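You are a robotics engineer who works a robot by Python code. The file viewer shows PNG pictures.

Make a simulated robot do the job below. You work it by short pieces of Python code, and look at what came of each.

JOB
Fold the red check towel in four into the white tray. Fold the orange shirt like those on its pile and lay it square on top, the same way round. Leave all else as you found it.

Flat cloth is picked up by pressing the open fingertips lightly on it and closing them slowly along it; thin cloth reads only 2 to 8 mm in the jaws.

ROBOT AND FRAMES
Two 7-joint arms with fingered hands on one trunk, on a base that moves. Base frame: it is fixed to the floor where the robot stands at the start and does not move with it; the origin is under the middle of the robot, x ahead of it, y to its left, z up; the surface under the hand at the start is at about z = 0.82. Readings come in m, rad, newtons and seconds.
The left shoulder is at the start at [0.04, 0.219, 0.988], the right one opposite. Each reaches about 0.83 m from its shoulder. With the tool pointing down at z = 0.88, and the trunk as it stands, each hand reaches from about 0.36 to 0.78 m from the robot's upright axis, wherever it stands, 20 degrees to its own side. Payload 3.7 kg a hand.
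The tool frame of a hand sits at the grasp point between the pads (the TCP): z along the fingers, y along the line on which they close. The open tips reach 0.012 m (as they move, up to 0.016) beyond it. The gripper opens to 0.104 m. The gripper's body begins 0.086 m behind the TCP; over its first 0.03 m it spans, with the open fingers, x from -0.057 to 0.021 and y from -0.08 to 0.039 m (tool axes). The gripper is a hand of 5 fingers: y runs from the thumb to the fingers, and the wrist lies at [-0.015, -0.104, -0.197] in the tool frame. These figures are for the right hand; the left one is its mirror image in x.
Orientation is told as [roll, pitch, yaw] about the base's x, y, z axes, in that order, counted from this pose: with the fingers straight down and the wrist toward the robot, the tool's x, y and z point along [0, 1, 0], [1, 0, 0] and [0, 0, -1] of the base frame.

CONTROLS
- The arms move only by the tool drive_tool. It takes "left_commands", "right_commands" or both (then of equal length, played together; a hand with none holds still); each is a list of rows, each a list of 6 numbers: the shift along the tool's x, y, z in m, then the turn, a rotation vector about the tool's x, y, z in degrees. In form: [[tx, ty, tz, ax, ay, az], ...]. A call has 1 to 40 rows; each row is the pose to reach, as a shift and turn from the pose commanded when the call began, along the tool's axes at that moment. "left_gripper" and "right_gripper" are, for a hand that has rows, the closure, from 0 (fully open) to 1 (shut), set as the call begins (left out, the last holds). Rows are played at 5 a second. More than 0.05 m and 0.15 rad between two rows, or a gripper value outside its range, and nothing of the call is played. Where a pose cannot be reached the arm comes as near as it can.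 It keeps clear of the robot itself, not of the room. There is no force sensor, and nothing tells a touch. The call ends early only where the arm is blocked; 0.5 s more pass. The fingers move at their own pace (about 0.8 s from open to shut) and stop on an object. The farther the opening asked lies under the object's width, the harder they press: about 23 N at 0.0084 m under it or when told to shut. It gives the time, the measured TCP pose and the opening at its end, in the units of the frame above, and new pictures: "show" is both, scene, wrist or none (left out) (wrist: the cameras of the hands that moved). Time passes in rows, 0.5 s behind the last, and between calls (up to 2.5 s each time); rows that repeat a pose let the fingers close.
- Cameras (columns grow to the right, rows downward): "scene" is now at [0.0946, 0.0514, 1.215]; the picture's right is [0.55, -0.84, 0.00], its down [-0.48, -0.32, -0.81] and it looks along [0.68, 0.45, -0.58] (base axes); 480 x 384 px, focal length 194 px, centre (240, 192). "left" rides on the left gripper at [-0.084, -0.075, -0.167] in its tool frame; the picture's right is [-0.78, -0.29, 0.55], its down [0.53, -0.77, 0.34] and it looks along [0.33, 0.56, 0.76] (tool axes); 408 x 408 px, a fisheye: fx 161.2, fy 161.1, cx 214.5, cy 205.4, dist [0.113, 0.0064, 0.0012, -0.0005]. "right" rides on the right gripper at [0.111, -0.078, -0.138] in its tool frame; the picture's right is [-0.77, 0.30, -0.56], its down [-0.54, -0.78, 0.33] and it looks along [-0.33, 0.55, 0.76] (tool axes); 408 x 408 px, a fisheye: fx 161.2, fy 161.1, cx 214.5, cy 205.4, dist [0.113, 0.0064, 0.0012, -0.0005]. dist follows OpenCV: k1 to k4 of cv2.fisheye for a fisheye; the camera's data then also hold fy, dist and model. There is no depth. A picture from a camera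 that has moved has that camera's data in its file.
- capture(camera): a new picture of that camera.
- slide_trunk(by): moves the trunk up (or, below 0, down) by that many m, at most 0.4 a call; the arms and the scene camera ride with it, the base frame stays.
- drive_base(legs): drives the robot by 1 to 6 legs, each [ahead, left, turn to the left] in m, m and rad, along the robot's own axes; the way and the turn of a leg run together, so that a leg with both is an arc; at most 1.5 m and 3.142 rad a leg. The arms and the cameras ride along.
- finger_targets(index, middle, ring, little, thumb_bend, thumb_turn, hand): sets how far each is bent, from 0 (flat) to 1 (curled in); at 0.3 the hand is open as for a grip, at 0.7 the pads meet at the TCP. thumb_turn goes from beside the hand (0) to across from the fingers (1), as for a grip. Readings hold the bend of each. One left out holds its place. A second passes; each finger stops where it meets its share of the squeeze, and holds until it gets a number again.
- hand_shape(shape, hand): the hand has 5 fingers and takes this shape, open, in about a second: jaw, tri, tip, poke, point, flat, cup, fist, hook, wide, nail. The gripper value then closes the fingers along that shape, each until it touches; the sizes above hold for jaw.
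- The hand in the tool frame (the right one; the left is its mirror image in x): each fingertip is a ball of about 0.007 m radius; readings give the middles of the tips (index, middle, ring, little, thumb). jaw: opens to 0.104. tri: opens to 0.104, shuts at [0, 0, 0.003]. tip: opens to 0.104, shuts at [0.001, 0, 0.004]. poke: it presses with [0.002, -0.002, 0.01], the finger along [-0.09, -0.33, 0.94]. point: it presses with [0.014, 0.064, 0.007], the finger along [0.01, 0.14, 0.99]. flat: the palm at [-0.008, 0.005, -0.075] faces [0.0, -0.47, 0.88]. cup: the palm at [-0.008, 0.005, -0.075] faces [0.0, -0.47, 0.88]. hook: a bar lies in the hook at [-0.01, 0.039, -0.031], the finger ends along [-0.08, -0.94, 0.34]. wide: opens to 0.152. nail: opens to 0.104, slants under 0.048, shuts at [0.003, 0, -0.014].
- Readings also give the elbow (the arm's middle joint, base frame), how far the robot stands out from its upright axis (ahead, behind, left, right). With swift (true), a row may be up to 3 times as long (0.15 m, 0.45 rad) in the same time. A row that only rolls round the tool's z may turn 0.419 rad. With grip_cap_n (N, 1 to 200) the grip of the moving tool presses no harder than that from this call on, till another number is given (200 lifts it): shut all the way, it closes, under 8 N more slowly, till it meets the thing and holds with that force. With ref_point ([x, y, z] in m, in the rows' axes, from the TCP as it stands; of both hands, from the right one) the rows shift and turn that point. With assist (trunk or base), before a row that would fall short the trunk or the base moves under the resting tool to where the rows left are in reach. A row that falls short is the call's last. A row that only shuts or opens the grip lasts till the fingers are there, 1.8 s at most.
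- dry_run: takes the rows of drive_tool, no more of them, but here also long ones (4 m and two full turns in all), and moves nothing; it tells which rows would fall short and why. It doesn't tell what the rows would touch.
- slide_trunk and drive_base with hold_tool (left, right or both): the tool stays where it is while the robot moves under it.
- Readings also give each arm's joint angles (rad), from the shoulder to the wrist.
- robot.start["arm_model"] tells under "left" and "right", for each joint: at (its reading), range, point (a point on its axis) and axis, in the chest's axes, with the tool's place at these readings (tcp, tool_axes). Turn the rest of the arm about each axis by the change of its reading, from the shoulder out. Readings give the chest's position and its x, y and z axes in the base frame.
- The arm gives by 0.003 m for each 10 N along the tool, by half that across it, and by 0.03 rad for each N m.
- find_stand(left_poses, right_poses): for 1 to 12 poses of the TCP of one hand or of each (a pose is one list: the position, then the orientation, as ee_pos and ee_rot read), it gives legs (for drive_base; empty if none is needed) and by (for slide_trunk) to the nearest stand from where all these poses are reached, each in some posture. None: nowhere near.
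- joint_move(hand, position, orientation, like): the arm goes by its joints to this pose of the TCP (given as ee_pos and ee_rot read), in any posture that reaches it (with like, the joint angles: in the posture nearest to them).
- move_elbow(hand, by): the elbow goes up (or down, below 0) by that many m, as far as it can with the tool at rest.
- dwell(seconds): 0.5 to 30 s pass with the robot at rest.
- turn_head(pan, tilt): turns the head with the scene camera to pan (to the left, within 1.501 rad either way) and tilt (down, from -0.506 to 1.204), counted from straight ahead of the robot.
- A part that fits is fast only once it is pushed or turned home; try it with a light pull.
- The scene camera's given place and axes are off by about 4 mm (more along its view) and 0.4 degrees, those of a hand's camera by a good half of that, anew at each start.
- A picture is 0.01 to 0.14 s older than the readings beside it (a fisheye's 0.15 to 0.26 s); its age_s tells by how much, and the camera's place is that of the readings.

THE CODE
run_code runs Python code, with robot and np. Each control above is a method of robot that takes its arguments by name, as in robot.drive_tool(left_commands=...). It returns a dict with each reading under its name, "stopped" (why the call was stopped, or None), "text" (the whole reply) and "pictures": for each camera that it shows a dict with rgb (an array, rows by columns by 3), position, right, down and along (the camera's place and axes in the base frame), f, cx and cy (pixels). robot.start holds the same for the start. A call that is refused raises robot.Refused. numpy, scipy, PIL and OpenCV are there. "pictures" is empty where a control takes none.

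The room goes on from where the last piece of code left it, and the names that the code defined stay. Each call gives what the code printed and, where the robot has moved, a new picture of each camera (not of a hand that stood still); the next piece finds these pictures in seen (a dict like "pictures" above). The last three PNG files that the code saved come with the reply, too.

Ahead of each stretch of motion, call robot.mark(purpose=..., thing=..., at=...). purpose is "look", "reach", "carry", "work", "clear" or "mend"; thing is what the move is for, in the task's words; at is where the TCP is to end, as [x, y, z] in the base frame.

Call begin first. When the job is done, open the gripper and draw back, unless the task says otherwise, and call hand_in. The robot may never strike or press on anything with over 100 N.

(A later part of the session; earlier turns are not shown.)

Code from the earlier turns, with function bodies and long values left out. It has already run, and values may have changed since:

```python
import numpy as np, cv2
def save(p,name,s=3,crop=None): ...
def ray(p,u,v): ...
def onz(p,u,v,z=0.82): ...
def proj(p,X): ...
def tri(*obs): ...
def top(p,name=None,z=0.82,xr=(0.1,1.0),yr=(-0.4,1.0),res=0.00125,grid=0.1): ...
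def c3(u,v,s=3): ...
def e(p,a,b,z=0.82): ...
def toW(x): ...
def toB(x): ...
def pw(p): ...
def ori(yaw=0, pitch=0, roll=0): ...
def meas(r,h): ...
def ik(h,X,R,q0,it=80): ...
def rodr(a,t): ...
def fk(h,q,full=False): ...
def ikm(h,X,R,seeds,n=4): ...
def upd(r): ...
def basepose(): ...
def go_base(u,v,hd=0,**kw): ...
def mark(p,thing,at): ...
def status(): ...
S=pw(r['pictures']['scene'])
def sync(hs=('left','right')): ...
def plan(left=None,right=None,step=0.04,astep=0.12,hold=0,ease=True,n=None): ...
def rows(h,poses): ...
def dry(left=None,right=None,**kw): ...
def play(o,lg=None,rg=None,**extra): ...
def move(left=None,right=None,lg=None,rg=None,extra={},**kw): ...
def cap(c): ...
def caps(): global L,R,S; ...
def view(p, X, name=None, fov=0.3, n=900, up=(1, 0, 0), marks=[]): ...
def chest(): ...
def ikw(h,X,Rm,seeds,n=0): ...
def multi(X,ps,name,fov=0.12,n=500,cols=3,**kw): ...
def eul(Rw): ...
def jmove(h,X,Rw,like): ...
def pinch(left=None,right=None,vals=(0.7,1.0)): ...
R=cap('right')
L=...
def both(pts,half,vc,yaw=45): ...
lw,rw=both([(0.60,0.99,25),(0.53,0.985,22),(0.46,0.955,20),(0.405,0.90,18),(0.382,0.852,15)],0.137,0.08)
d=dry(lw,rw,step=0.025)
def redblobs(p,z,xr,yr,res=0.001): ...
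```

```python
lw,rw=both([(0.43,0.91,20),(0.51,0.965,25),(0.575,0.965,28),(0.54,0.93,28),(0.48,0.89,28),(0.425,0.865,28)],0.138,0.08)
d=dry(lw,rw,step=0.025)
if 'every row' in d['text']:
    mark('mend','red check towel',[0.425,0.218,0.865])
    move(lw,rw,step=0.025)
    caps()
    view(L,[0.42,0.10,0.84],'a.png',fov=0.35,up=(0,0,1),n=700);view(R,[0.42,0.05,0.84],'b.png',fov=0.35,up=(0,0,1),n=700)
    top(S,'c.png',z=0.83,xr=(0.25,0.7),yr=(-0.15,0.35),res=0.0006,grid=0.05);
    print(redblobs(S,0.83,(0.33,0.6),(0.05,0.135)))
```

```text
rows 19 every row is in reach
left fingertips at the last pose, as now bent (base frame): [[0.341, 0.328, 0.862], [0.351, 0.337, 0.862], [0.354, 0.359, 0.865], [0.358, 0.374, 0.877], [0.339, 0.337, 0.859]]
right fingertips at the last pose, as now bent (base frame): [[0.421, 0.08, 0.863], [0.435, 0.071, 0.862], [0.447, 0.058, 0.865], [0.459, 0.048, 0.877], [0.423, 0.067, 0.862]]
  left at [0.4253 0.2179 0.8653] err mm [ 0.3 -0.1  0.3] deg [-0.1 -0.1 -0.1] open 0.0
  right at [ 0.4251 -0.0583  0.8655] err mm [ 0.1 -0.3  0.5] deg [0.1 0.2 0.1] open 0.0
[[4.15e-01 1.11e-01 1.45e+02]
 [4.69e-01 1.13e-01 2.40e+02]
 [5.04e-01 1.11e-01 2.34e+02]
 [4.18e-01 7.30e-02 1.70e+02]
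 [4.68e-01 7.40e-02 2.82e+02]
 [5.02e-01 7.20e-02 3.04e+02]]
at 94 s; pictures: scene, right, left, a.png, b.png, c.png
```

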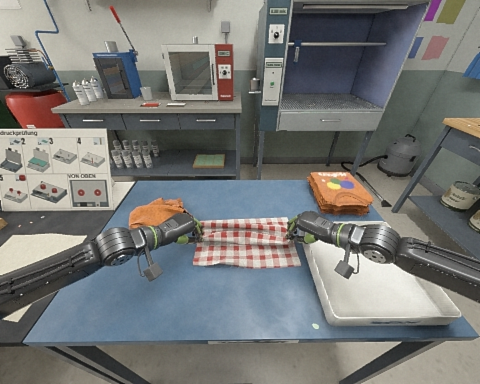

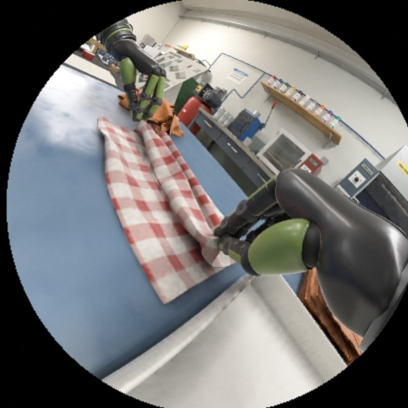

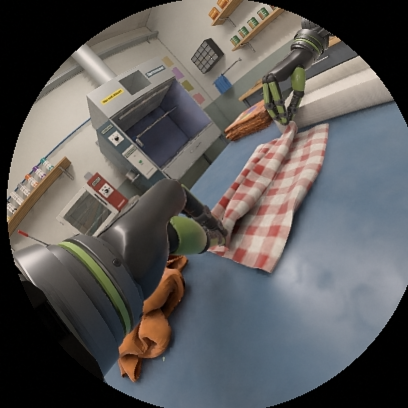

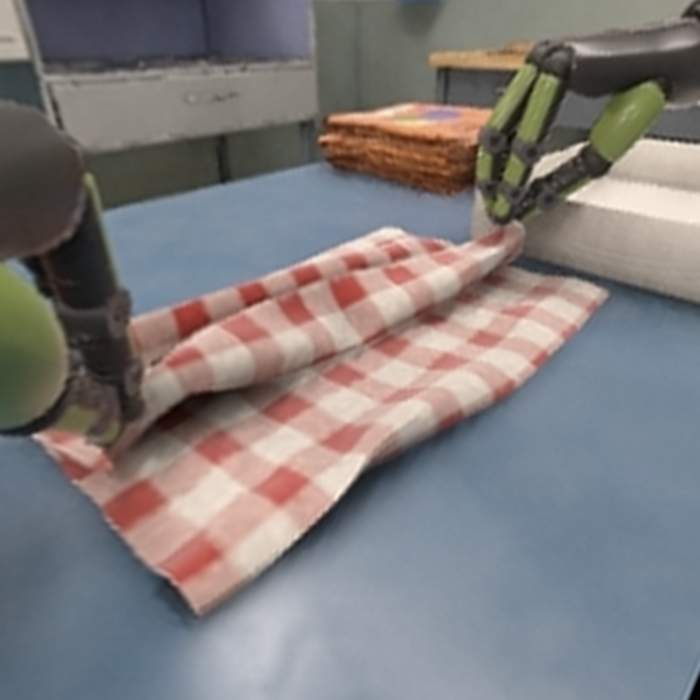

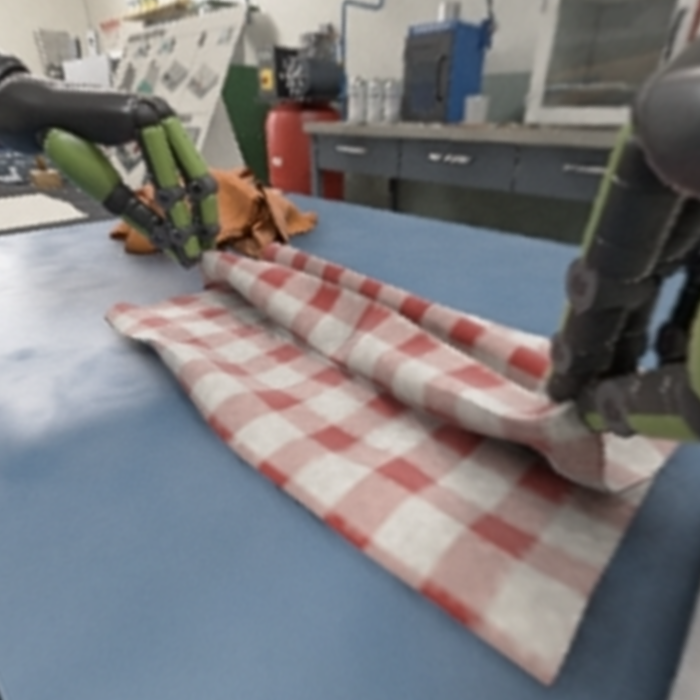

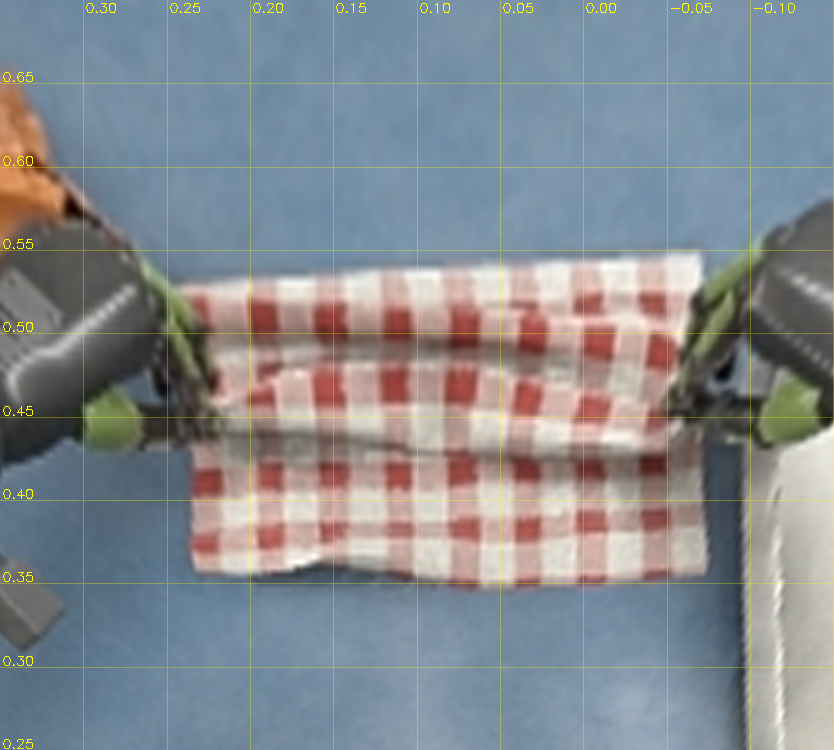

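```python
lw,rw=both([(0.395,0.85,28),(0.366,0.842,28)],0.138,0.08)
d=dry(lw,rw,step=0.012)
if 'every row' in d['text']:
    mark('work','red check towel',[0.366,0.218,0.842])
    move(lw,rw,step=0.012)
    caps()
    view(L,[0.40,0.13,0.84],'a.png',fov=0.3,up=(0,0,1),n=700);view(R,[0.40,0.02,0.84],'b.png',fov=0.3,up=(0,0,1),n=700)
    top(S,'c.png',z=0.83,xr=(0.25,0.7),yr=(-0.15,0.35),res=0.0006,grid=0.05);
    print(redblobs(S,0.83,(0.33,0.6),(0.05,0.135))[:,:2].tolist())
```

```text
rows 7 every row is in reach
left fingertips at the last pose, as now bent (base frame): [[0.285, 0.31, 0.839], [0.295, 0.32, 0.839], [0.298, 0.342, 0.842], [0.301, 0.357, 0.854], [0.283, 0.319, 0.836]]
right fingertips at the last pose, as now bent (base frame): [[0.364, 0.062, 0.84], [0.379, 0.054, 0.84], [0.391, 0.041, 0.842], [0.403, 0.03, 0.854], [0.367, 0.05, 0.839]]
  left at [0.3661 0.2183 0.8424] err mm [0.1 0.3 0.4] deg [-0.1 -0.1 -0.2] open 0.0
  right at [ 0.366  -0.0577  0.8423] err mm [-0.   0.3  0.3] deg [-0.   0.3  0.2] open 0.0
[[0.402, 0.112], [0.43, 0.111], [0.46, 0.112], [0.485, 0.114], [0.403, 0.072], [0.426, 0.073], [0.49, 0.077]]
at 98 s; pictures: scene, right, left, a.png, b.png, c.png
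```

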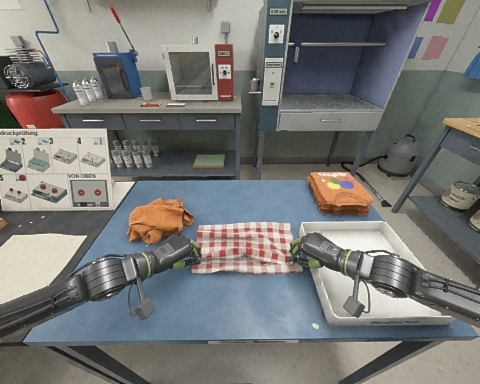

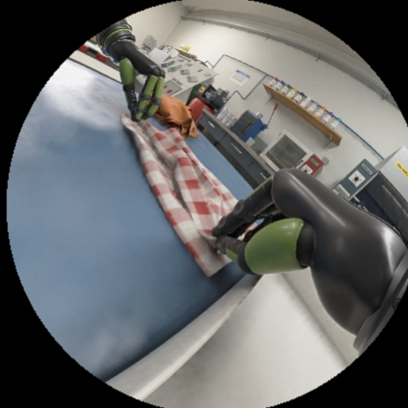

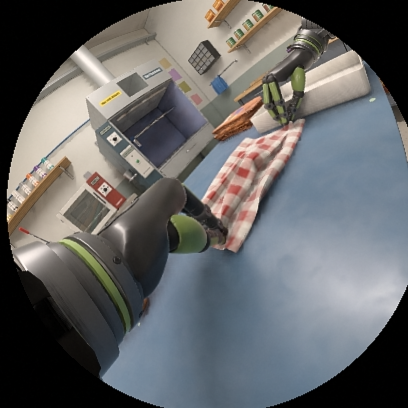

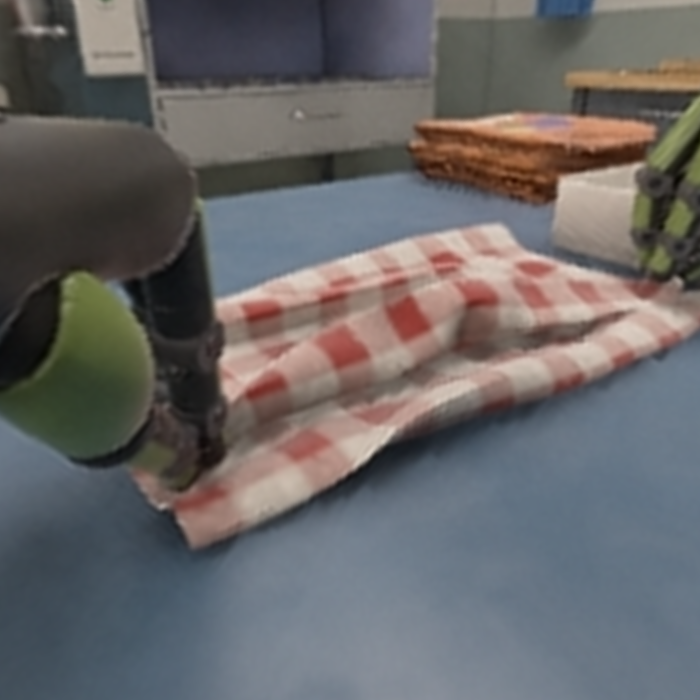

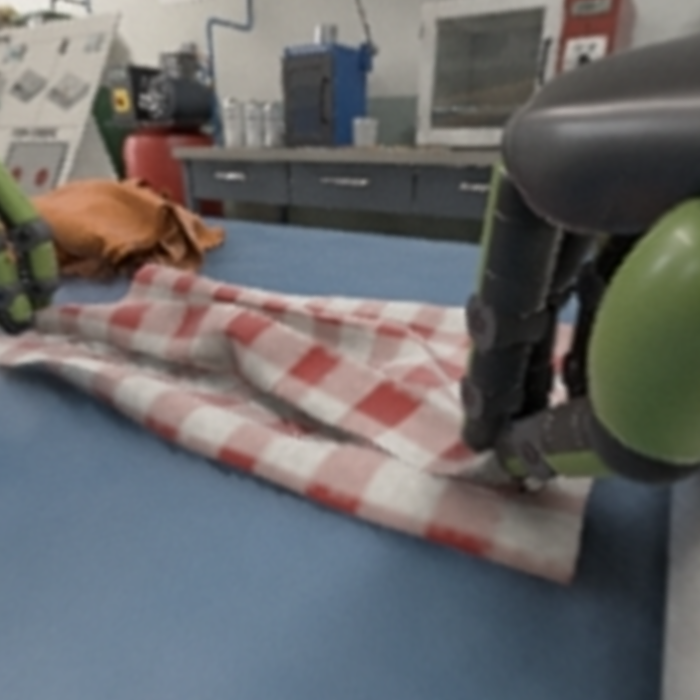

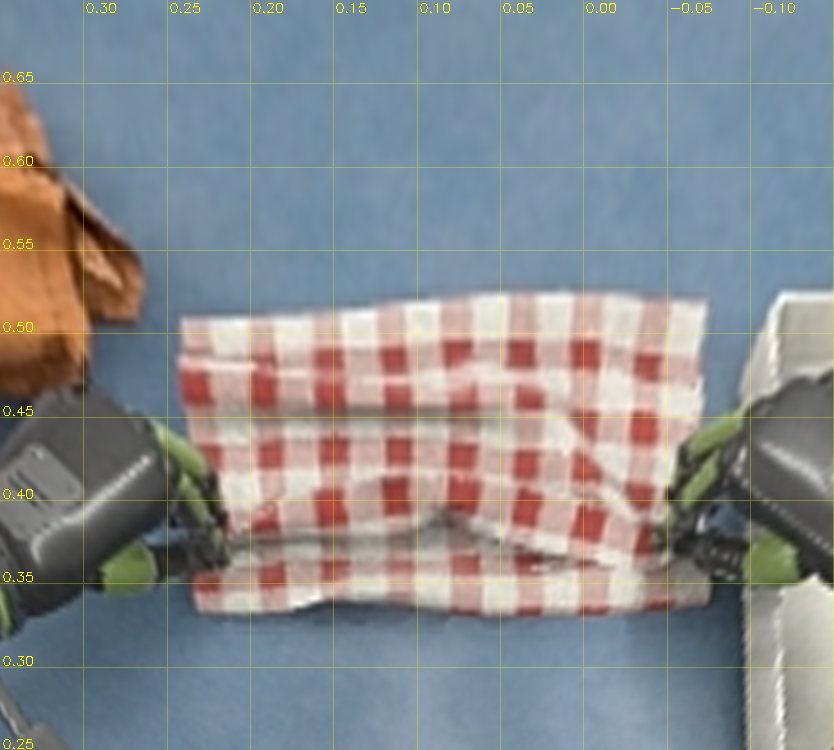

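```python
lw,rw=both([(0.42,0.95,28),(0.52,1.11,32),(0.61,1.235,35),(0.645,1.235,35),(0.605,1.19,35),(0.525,1.13,30),(0.435,1.055,25),(0.345,0.985,18)],0.138,0.078)
d=dry(lw,rw,step=0.03)
if 'every row' in d['text']:
    mark('mend','red check towel',[0.345,0.216,0.985])
    move(lw,rw,step=0.03); status()
    caps(); save(S,'s.png',3)
    top(L,'a.png',z=0.826,xr=(0.25,0.75),yr=(-0.15,0.35),res=0.0006,grid=0.05);top(R,'b.png',z=0.821,xr=(0.25,0.75),yr=(-0.15,0.35),res=0.0006,grid=0.05);
```

```text
rows 32 every row is in reach
left fingertips at the last pose, as now bent (base frame): [[0.265, 0.302, 0.982], [0.275, 0.312, 0.981], [0.278, 0.334, 0.985], [0.284, 0.348, 0.997], [0.263, 0.311, 0.98]]
right fingertips at the last pose, as now bent (base frame): [[0.345, 0.054, 0.982], [0.359, 0.045, 0.982], [0.371, 0.033, 0.985], [0.384, 0.024, 0.997], [0.347, 0.041, 0.983]]
  left at [0.3445 0.2156 0.9852] err mm [-0.5 -0.4  0.2] deg [-0.3 -0.   0.3] open 0.0
  right at [ 0.3453 -0.0601  0.9857] err mm [ 0.3 -0.1  0.7] deg [ 0.   0.  -0.3] open 0.0
left [0.3445 0.2156 0.9852] yaw -44.7 pitch 18.2 roll -0.2 open 0.0 q [ 1.27  1.15 -1.08  2.38  1.2  -0.93  0.53] elb [0.12 0.6  1.07]
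right [ 0.3453 -0.0601  0.9857] yaw 44.7 pitch 18.0 roll 0.1 open 0.0 q [ 1.34  1.31 -1.17  2.36  1.36 -0.82  0.37] elb [ 0.08 -0.42  1.09]
chest [-0.059  0.097  1.106] t 107.8
at 108 s; pictures: scene, right, left, s.png, a.png, b.png
```

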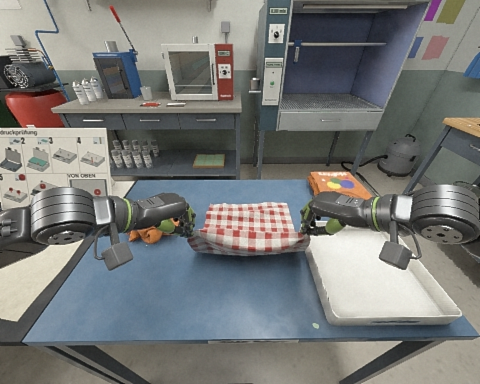

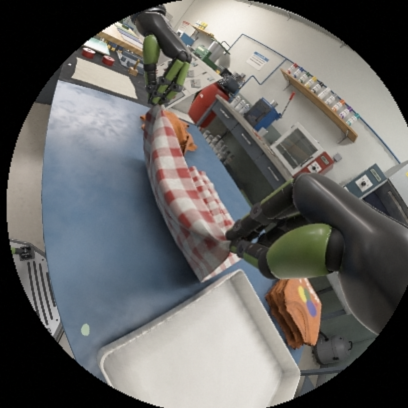

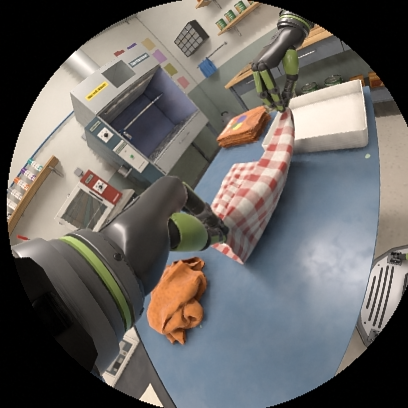

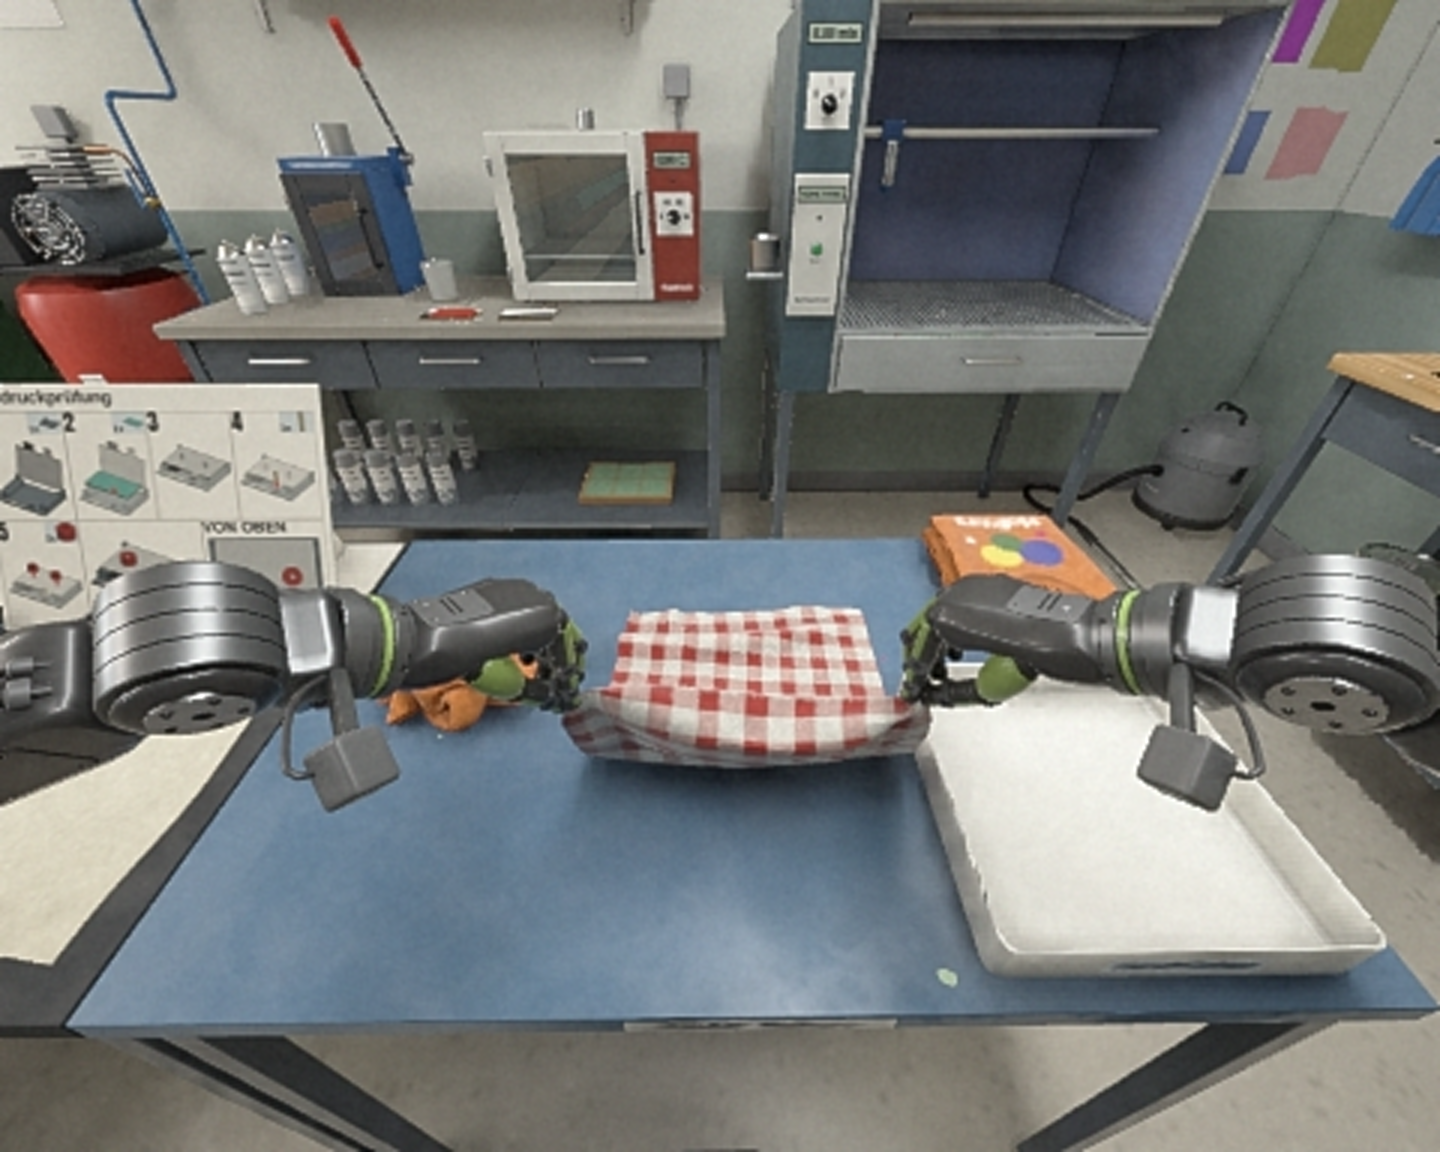

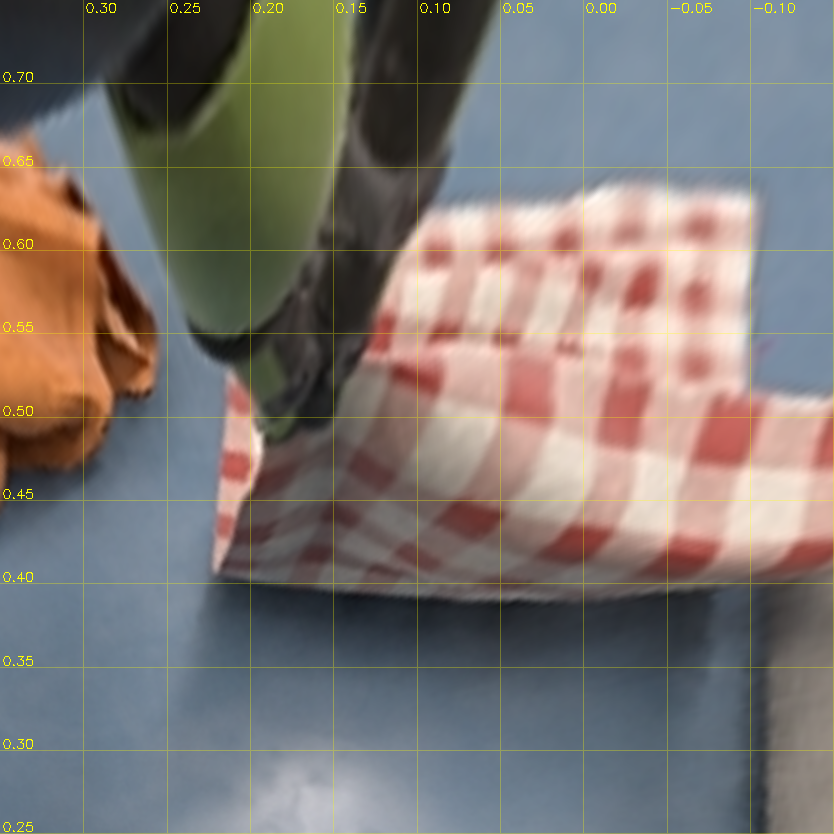

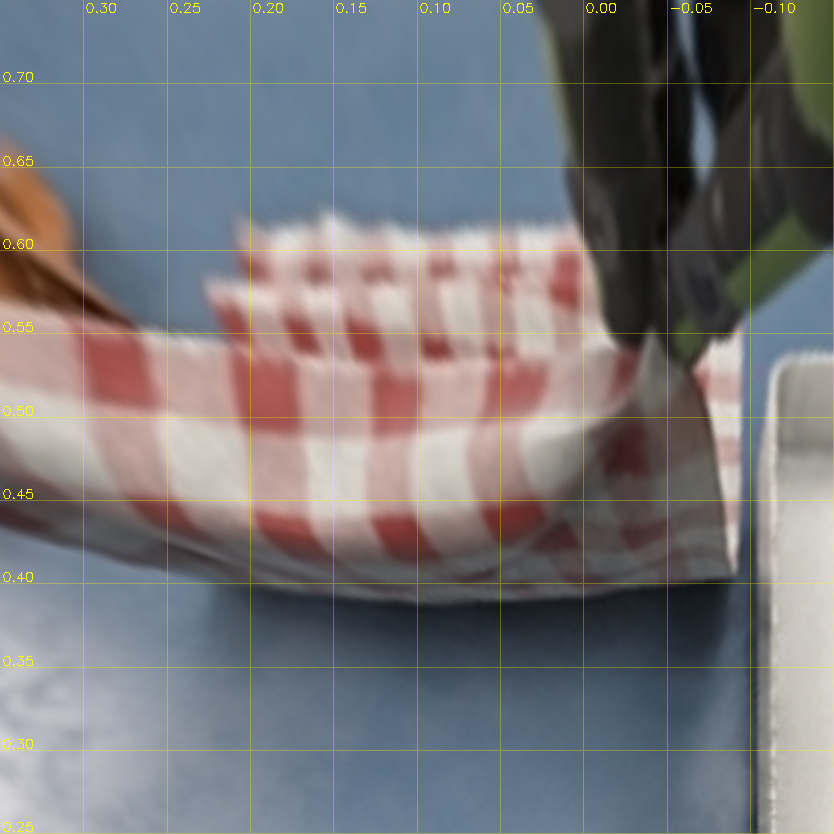

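```python
top(S,'c.png',z=0.823,xr=(0.35,0.7),yr=(-0.15,0.3),res=0.0004,grid=0.05);
print(redblobs(S,0.823,(0.44,0.65),(-0.1,0.25))[:,:2].tolist())
view(R,[0.57,0.12,0.83],'a.png',fov=0.25,up=(0,0,1),n=700);
```

```text
[[0.485, 0.22], [0.511, 0.215], [0.555, 0.216], [0.594, 0.212], [0.507, 0.176], [0.551, 0.176], [0.594, 0.173], [0.482, 0.166], [0.505, 0.137], [0.548, 0.138], [0.475, 0.112], [0.501, 0.1], [0.543, 0.097], [0.594, 0.099], [0.469, 0.06], [0.497, 0.061], [0.539, 0.06], [0.495, 0.022], [0.535, 0.021], [0.603, 0.022], [0.466, 0.007], [0.493, -0.017], [0.532, -0.017], [0.576, -0.019], [0.581, 0.018], [0.468, -0.047], [0.491, -0.056], [0.53, -0.056], [0.572, -0.055]]
at 108 s; pictures: c.png, a.png
```

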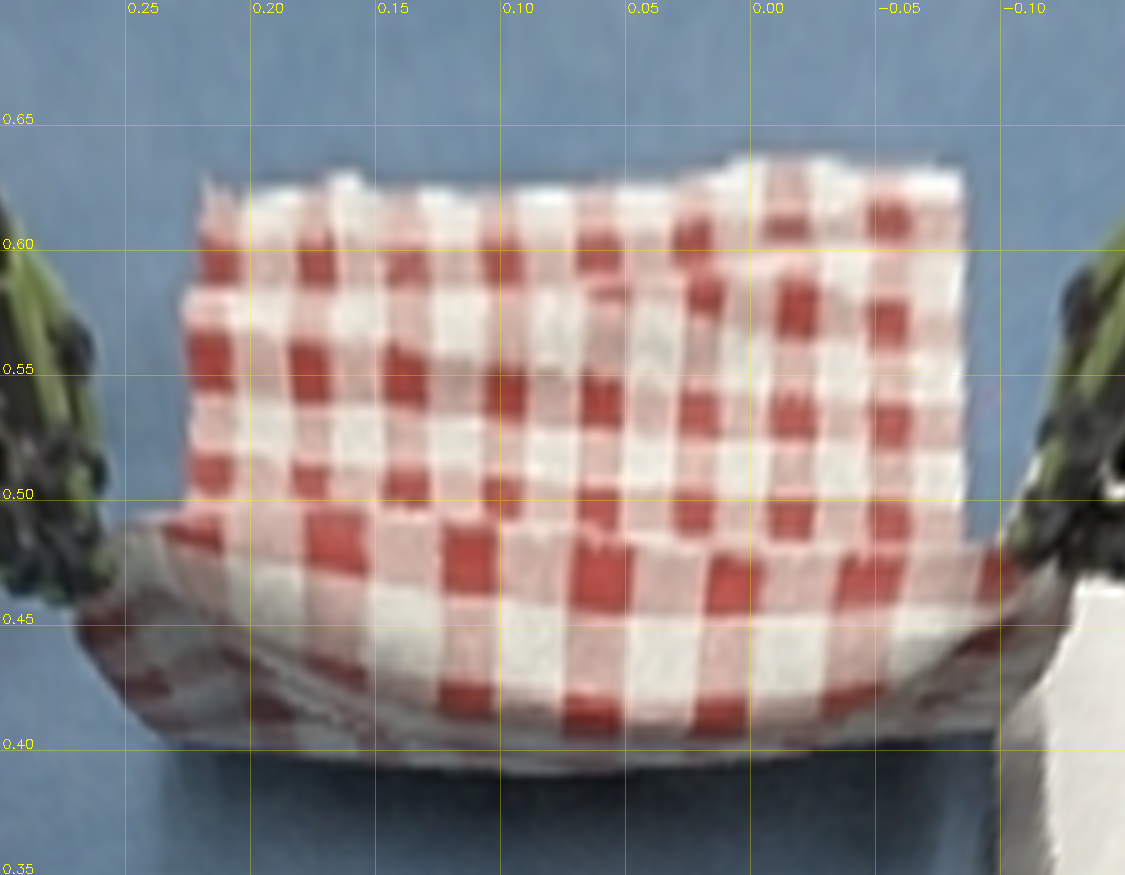

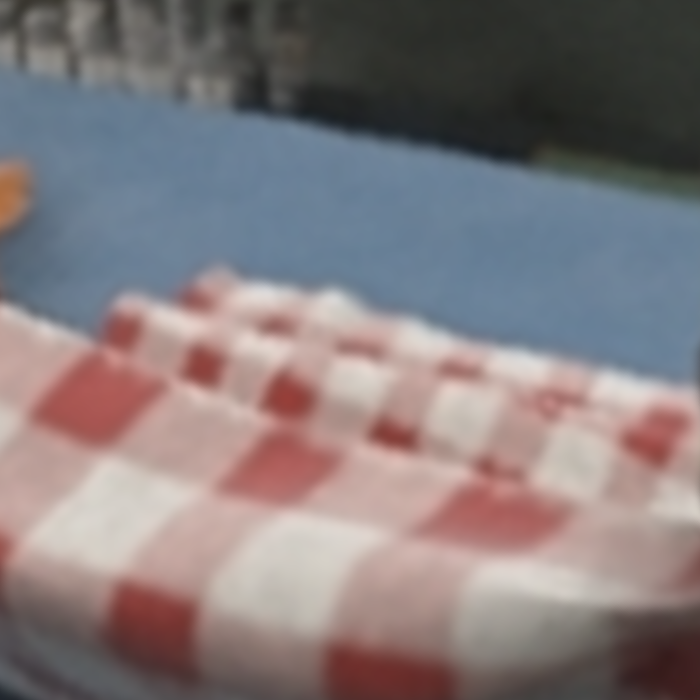

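```python
lw,rw=both([(0.28,0.975,5)],0.138,0.078,yaw=58)
d=dry(lw,rw,step=0.015)
if 'every row' in d['text']:
    mark('work','red check towel',[0.28,0.216,0.975])
    move(lw,rw,step=0.015); status()
    caps()
    top(S,'c.png',z=0.823,xr=(0.3,0.7),yr=(-0.15,0.3),res=0.0004,grid=0.05);
    print(redblobs(S,0.823,(0.40,0.65),(-0.1,0.25))[:,:2].tolist())
```

```text
rows 6 every row is in reach
left fingertips at the last pose, as now bent (base frame): [[0.2, 0.284, 0.971], [0.212, 0.291, 0.97], [0.222, 0.311, 0.975], [0.232, 0.321, 0.987], [0.2, 0.293, 0.971]]
right fingertips at the last pose, as now bent (base frame): [[0.281, 0.033, 0.971], [0.297, 0.027, 0.97], [0.311, 0.019, 0.975], [0.327, 0.016, 0.987], [0.286, 0.022, 0.974]]
  left at [0.2804 0.2157 0.9753] err mm [ 0.4 -0.3  0.3] deg [-0.2 -0.1  0. ] open 0.0
  right at [ 0.2798 -0.0603  0.9759] err mm [-0.2 -0.3  0.9] deg [0.1 0.3 0. ] open 0.0
left [0.2804 0.2157 0.9753] yaw -58.0 pitch 5.2 roll -0.1 open 0.0 q [ 1.36  1.11 -1.08  2.42  1.52 -1.13  0.31] elb [0.13 0.59 1.08]
right [ 0.2798 -0.0603  0.9759] yaw 58.0 pitch 5.0 roll 0.3 open 0.0 q [ 1.46  1.29 -1.19  2.4   1.66 -1.04  0.13] elb [ 0.09 -0.42  1.1 ]
chest [-0.059  0.097  1.106] t 112.0
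[[0.418, 0.214], [0.459, 0.212], [0.498, 0.211], [0.415, 0.175], [0.456, 0.173], [0.496, 0.172], [0.576, 0.208], [0.412, 0.136], [0.453, 0.135], [0.574, 0.169], [0.411, 0.097], [0.45, 0.096], [0.408, 0.059], [0.448, 0.057], [0.489, 0.094], [0.568, 0.093], [0.406, 0.02], [0.487, 0.056], [0.526, 0.055], [0.565, 0.054], [0.405, -0.019], [0.445, 0.019], [0.485, 0.017], [0.526, 0.016], [0.564, 0.015], [0.443, -0.02], [0.482, -0.021], [0.522, -0.021], [0.562, -0.023], [0.404, -0.058], [0.441, -0.059], [0.48, -0.06], [0.52, -0.06], [0.561, -0.064]]
at 112 s; pictures: scene, right, left, c.png
```

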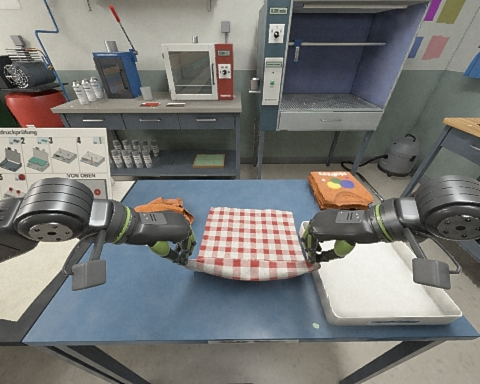

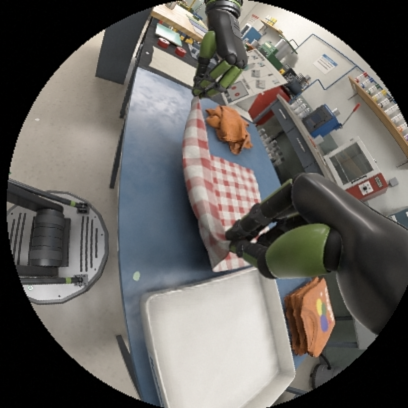

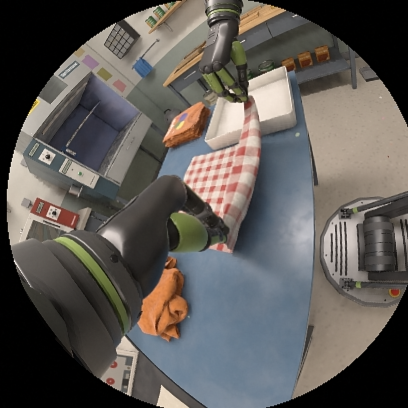

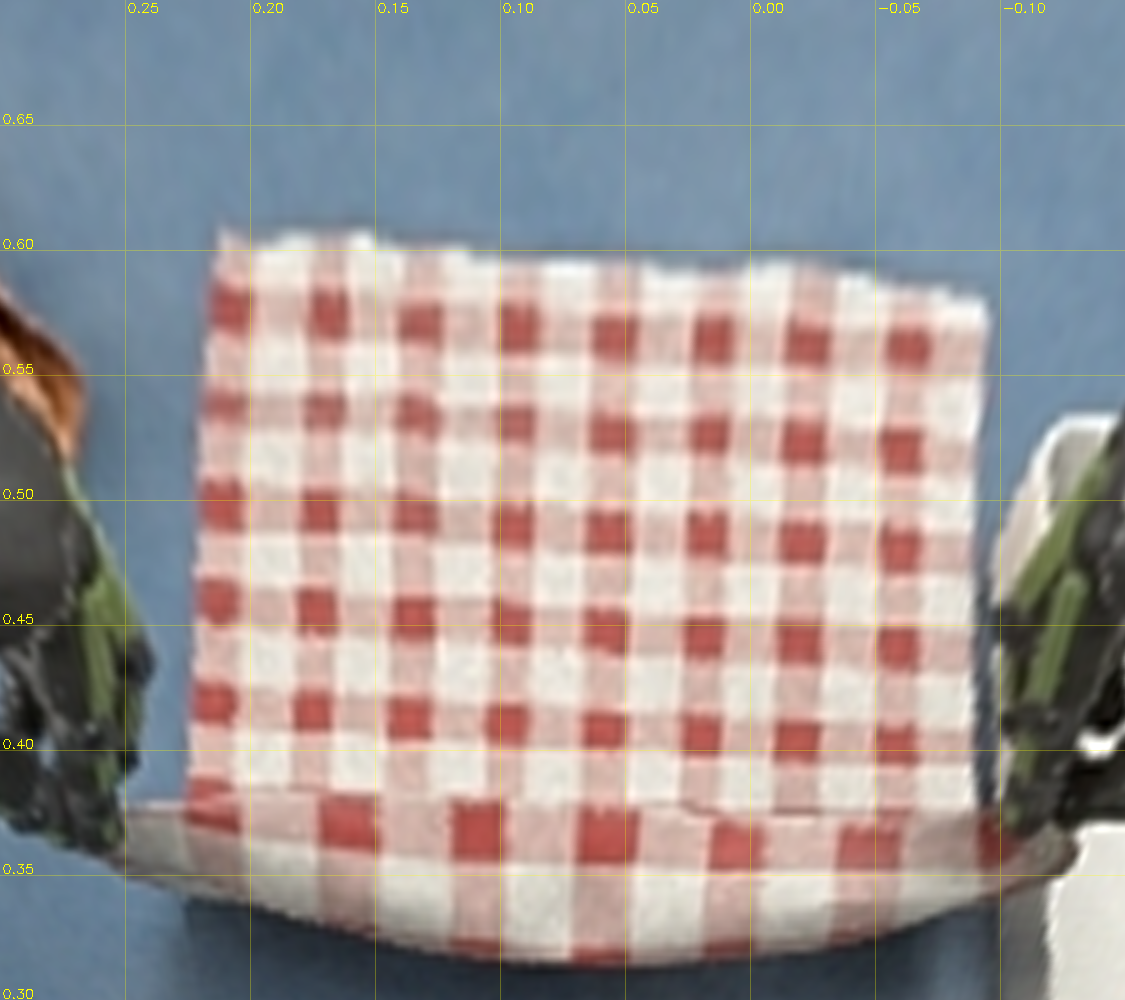

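```python
pts=[(0.36,0.985,0.3),(0.44,0.978,0.6),(0.505,0.945,0.85),(0.552,0.89,1),(0.578,0.848,1)]
lw=[([u+0.011*f,0.216-0.026*f,z],ori(-58+10*f,5)) for u,z,f in pts]
rw=[([u-0.010*f,-0.06-0.022*f,z],ori(58-11*f,5)) for u,z,f in pts]
d=dry(lw,rw,step=0.025)
if 'every row' in d['text']:
    mark('work','red check towel',lw[-1][0])
    move(lw,rw,step=0.025)
    caps()
    view(L,[0.58,0.17,0.835],'a.png',fov=0.22,up=(0,0,1),n=700);view(R,[0.57,-0.06,0.835],'b.png',fov=0.22,up=(0,0,1),n=700)
    top(S,'c.png',z=0.828,xr=(0.3,0.7),yr=(-0.15,0.3),res=0.0005,grid=0.05);
    print(redblobs(S,0.828,(0.38,0.65),(-0.1,0.25))[:,:2].tolist())
```

```text
rows 17 every row is in reach
left fingertips at the last pose, as now bent (base frame): [[0.504, 0.351, 0.844], [0.514, 0.36, 0.843], [0.52, 0.381, 0.848], [0.529, 0.393, 0.86], [0.503, 0.359, 0.844]]
right fingertips at the last pose, as now bent (base frame): [[0.564, 0.098, 0.844], [0.578, 0.09, 0.843], [0.591, 0.079, 0.848], [0.606, 0.073, 0.86], [0.567, 0.086, 0.847]]
  left at [0.5893 0.1893 0.847 ] err mm [ 0.3 -0.7 -1. ] deg [ 0.   0.  -0.1] open 0.0
  right at [ 0.5684 -0.0827  0.8484] err mm [ 0.4 -0.7  0.4] deg [ 0.2 -0.1  0.3] open 0.0
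[[0.407, 0.217], [0.447, 0.213], [0.486, 0.209], [0.402, 0.178], [0.441, 0.174], [0.524, 0.205], [0.564, 0.201], [0.399, 0.14], [0.438, 0.135], [0.48, 0.17], [0.522, 0.166], [0.559, 0.162], [0.396, 0.1], [0.436, 0.096], [0.48, 0.132], [0.559, 0.126], [0.394, 0.062], [0.432, 0.058], [0.473, 0.093], [0.511, 0.09], [0.553, 0.087], [0.431, 0.02], [0.471, 0.055], [0.51, 0.052], [0.549, 0.048], [0.433, -0.019], [0.471, 0.016], [0.55, 0.01], [0.471, -0.02], [0.549, -0.027], [0.435, -0.058], [0.475, -0.059], [0.517, -0.058]]
at 118 s; pictures: scene, right, left, a.png, b.png, c.png
```

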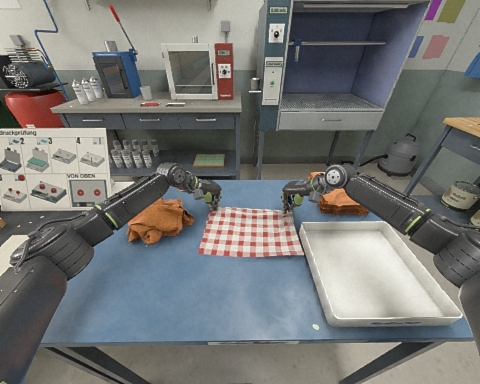

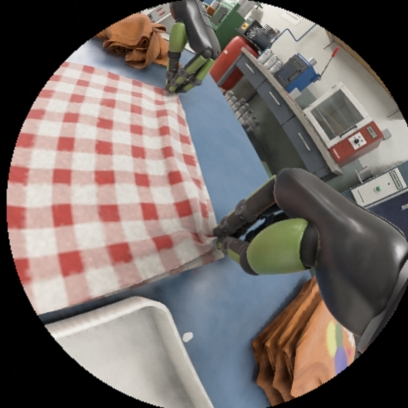

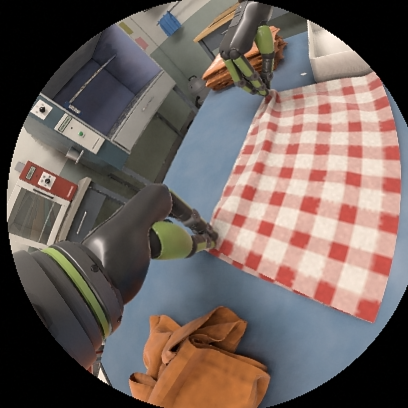

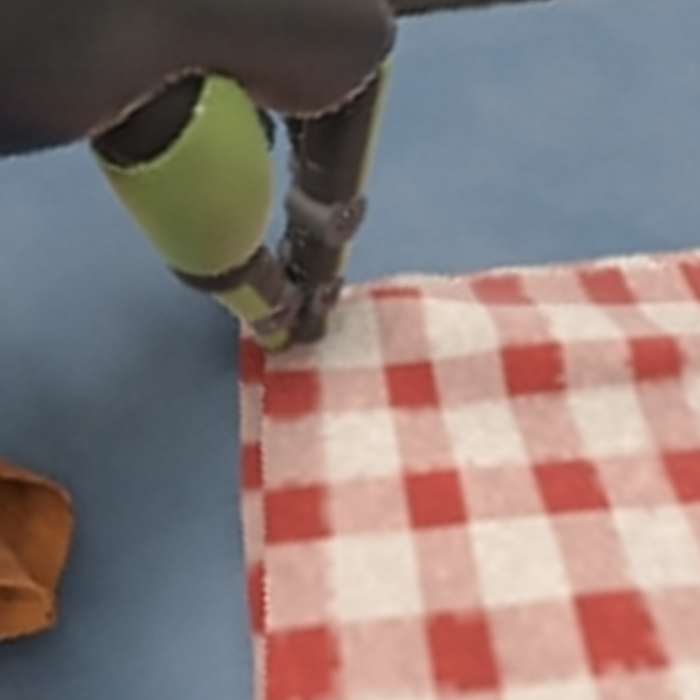

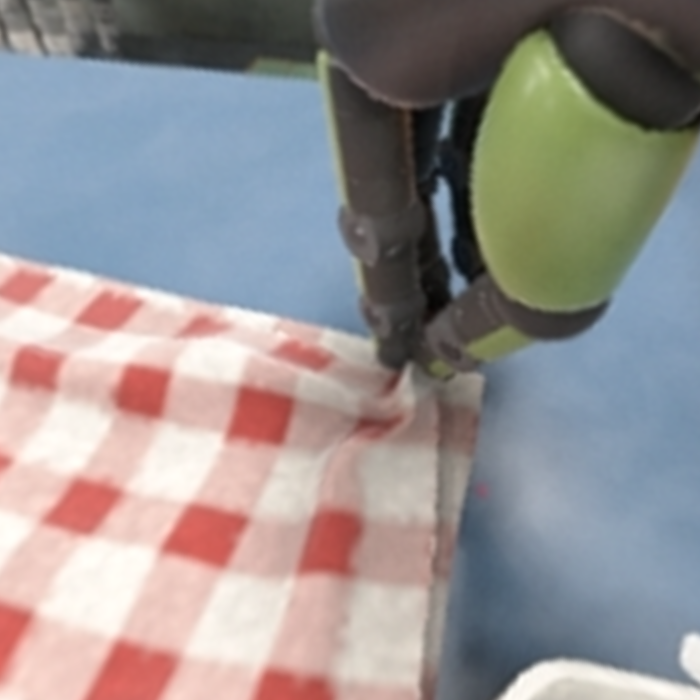

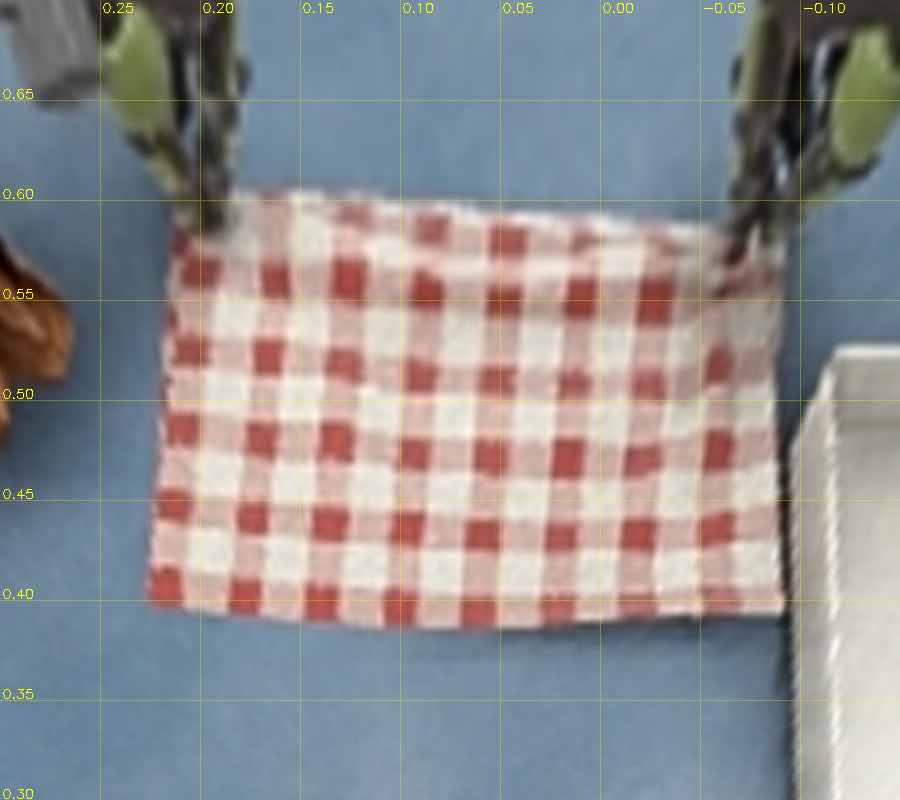

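```python
mark('clear','red check towel',[0.59,0.19,0.90])
move([[0.591,0.192,0.845]],[[0.571,-0.085,0.843]],lg=0.55,rg=0.55,n=2)
lw=[([0.592,0.19,0.895],ori(-50)),([0.56,0.13,0.94],ori(-72))]
rw=[([0.57,-0.08,0.90],ori(50)),([0.44,0.0,0.94],ori(85))]
d=dry(lw,rw)
if 'every row' in d['text']:
    mark('reach','red check towel',[0.56,0.13,0.94])
    move(lw,rw); status(); caps()
    kw=dict(xr=(0.33,0.68),yr=(-0.15,0.28),res=0.0005,grid=0.05)
    top(S,'c.png',z=0.828,**kw);top(L,'a.png',z=0.83,**kw);top(R,'b.png',z=0.826,**kw)
    dry([([0.565,0.05,0.835],ori(-80))],[([0.425,0.06,0.835],ori(87))])
```

```text
left at [0.5915 0.1916 0.845 ] err mm [ 0.5 -0.4 -0. ] deg [ 0.   0.  -0.1] open 0.0434
  right at [ 0.5714 -0.0854  0.8428] err mm [ 0.4 -0.4 -0.2] deg [ 0.2 -0.1  0.3] open 0.0436
rows 9 every row is in reach
left fingertips at the last pose, as now bent (base frame): [[0.509, 0.263, 0.936], [0.523, 0.272, 0.936], [0.536, 0.283, 0.939], [0.55, 0.288, 0.952], [0.478, 0.317, 0.937]]
right fingertips at the last pose, as now bent (base frame): [[0.408, 0.159, 0.936], [0.424, 0.163, 0.936], [0.441, 0.165, 0.94], [0.454, 0.17, 0.951], [0.427, 0.1, 0.937]]
  left at [0.5604 0.13   0.9394] err mm [ 0.4  0.  -0.6] deg [0.1 0.2 0.1] open 0.0476
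  right at [ 4.399e-01 -4.000e-04  9.401e-01] err mm [-0.1 -0.4  0.1] deg [-0.2 -0.2  0.2] open 0.0468
left [0.5604 0.13   0.9394] yaw -71.9 pitch -0.1 roll -0.2 open 0.0476 q [ 1.45  0.25 -1.16  0.9   1.64 -1.28 -0.68] elb [0.29 0.38 1.08]
right [ 4.399e-01 -4.000e-04  9.401e-01] yaw 85.2 pitch -0.2 roll -0.2 open 0.0468 q [ 1.4   0.68 -1.22  1.56  1.81 -1.29 -0.65] elb [ 0.24 -0.31  1.07]
chest [-0.056  0.096  1.108] t 121.6
rows 5 every row is in reach
left fingertips at the last pose, as now bent (base frame): [[0.533, 0.186, 0.831], [0.549, 0.193, 0.831], [0.563, 0.2, 0.835], [0.578, 0.206, 0.847], [0.511, 0.243, 0.832]]
right fingertips at the last pose, as now bent (base frame): [[0.374, 0.212, 0.831], [0.391, 0.217, 0.831], [0.406, 0.22, 0.835], [0.42, 0.226, 0.847], [0.396, 0.153, 0.832]]
at 122 s; pictures: scene, right, left, c.png, a.png, b.png
```

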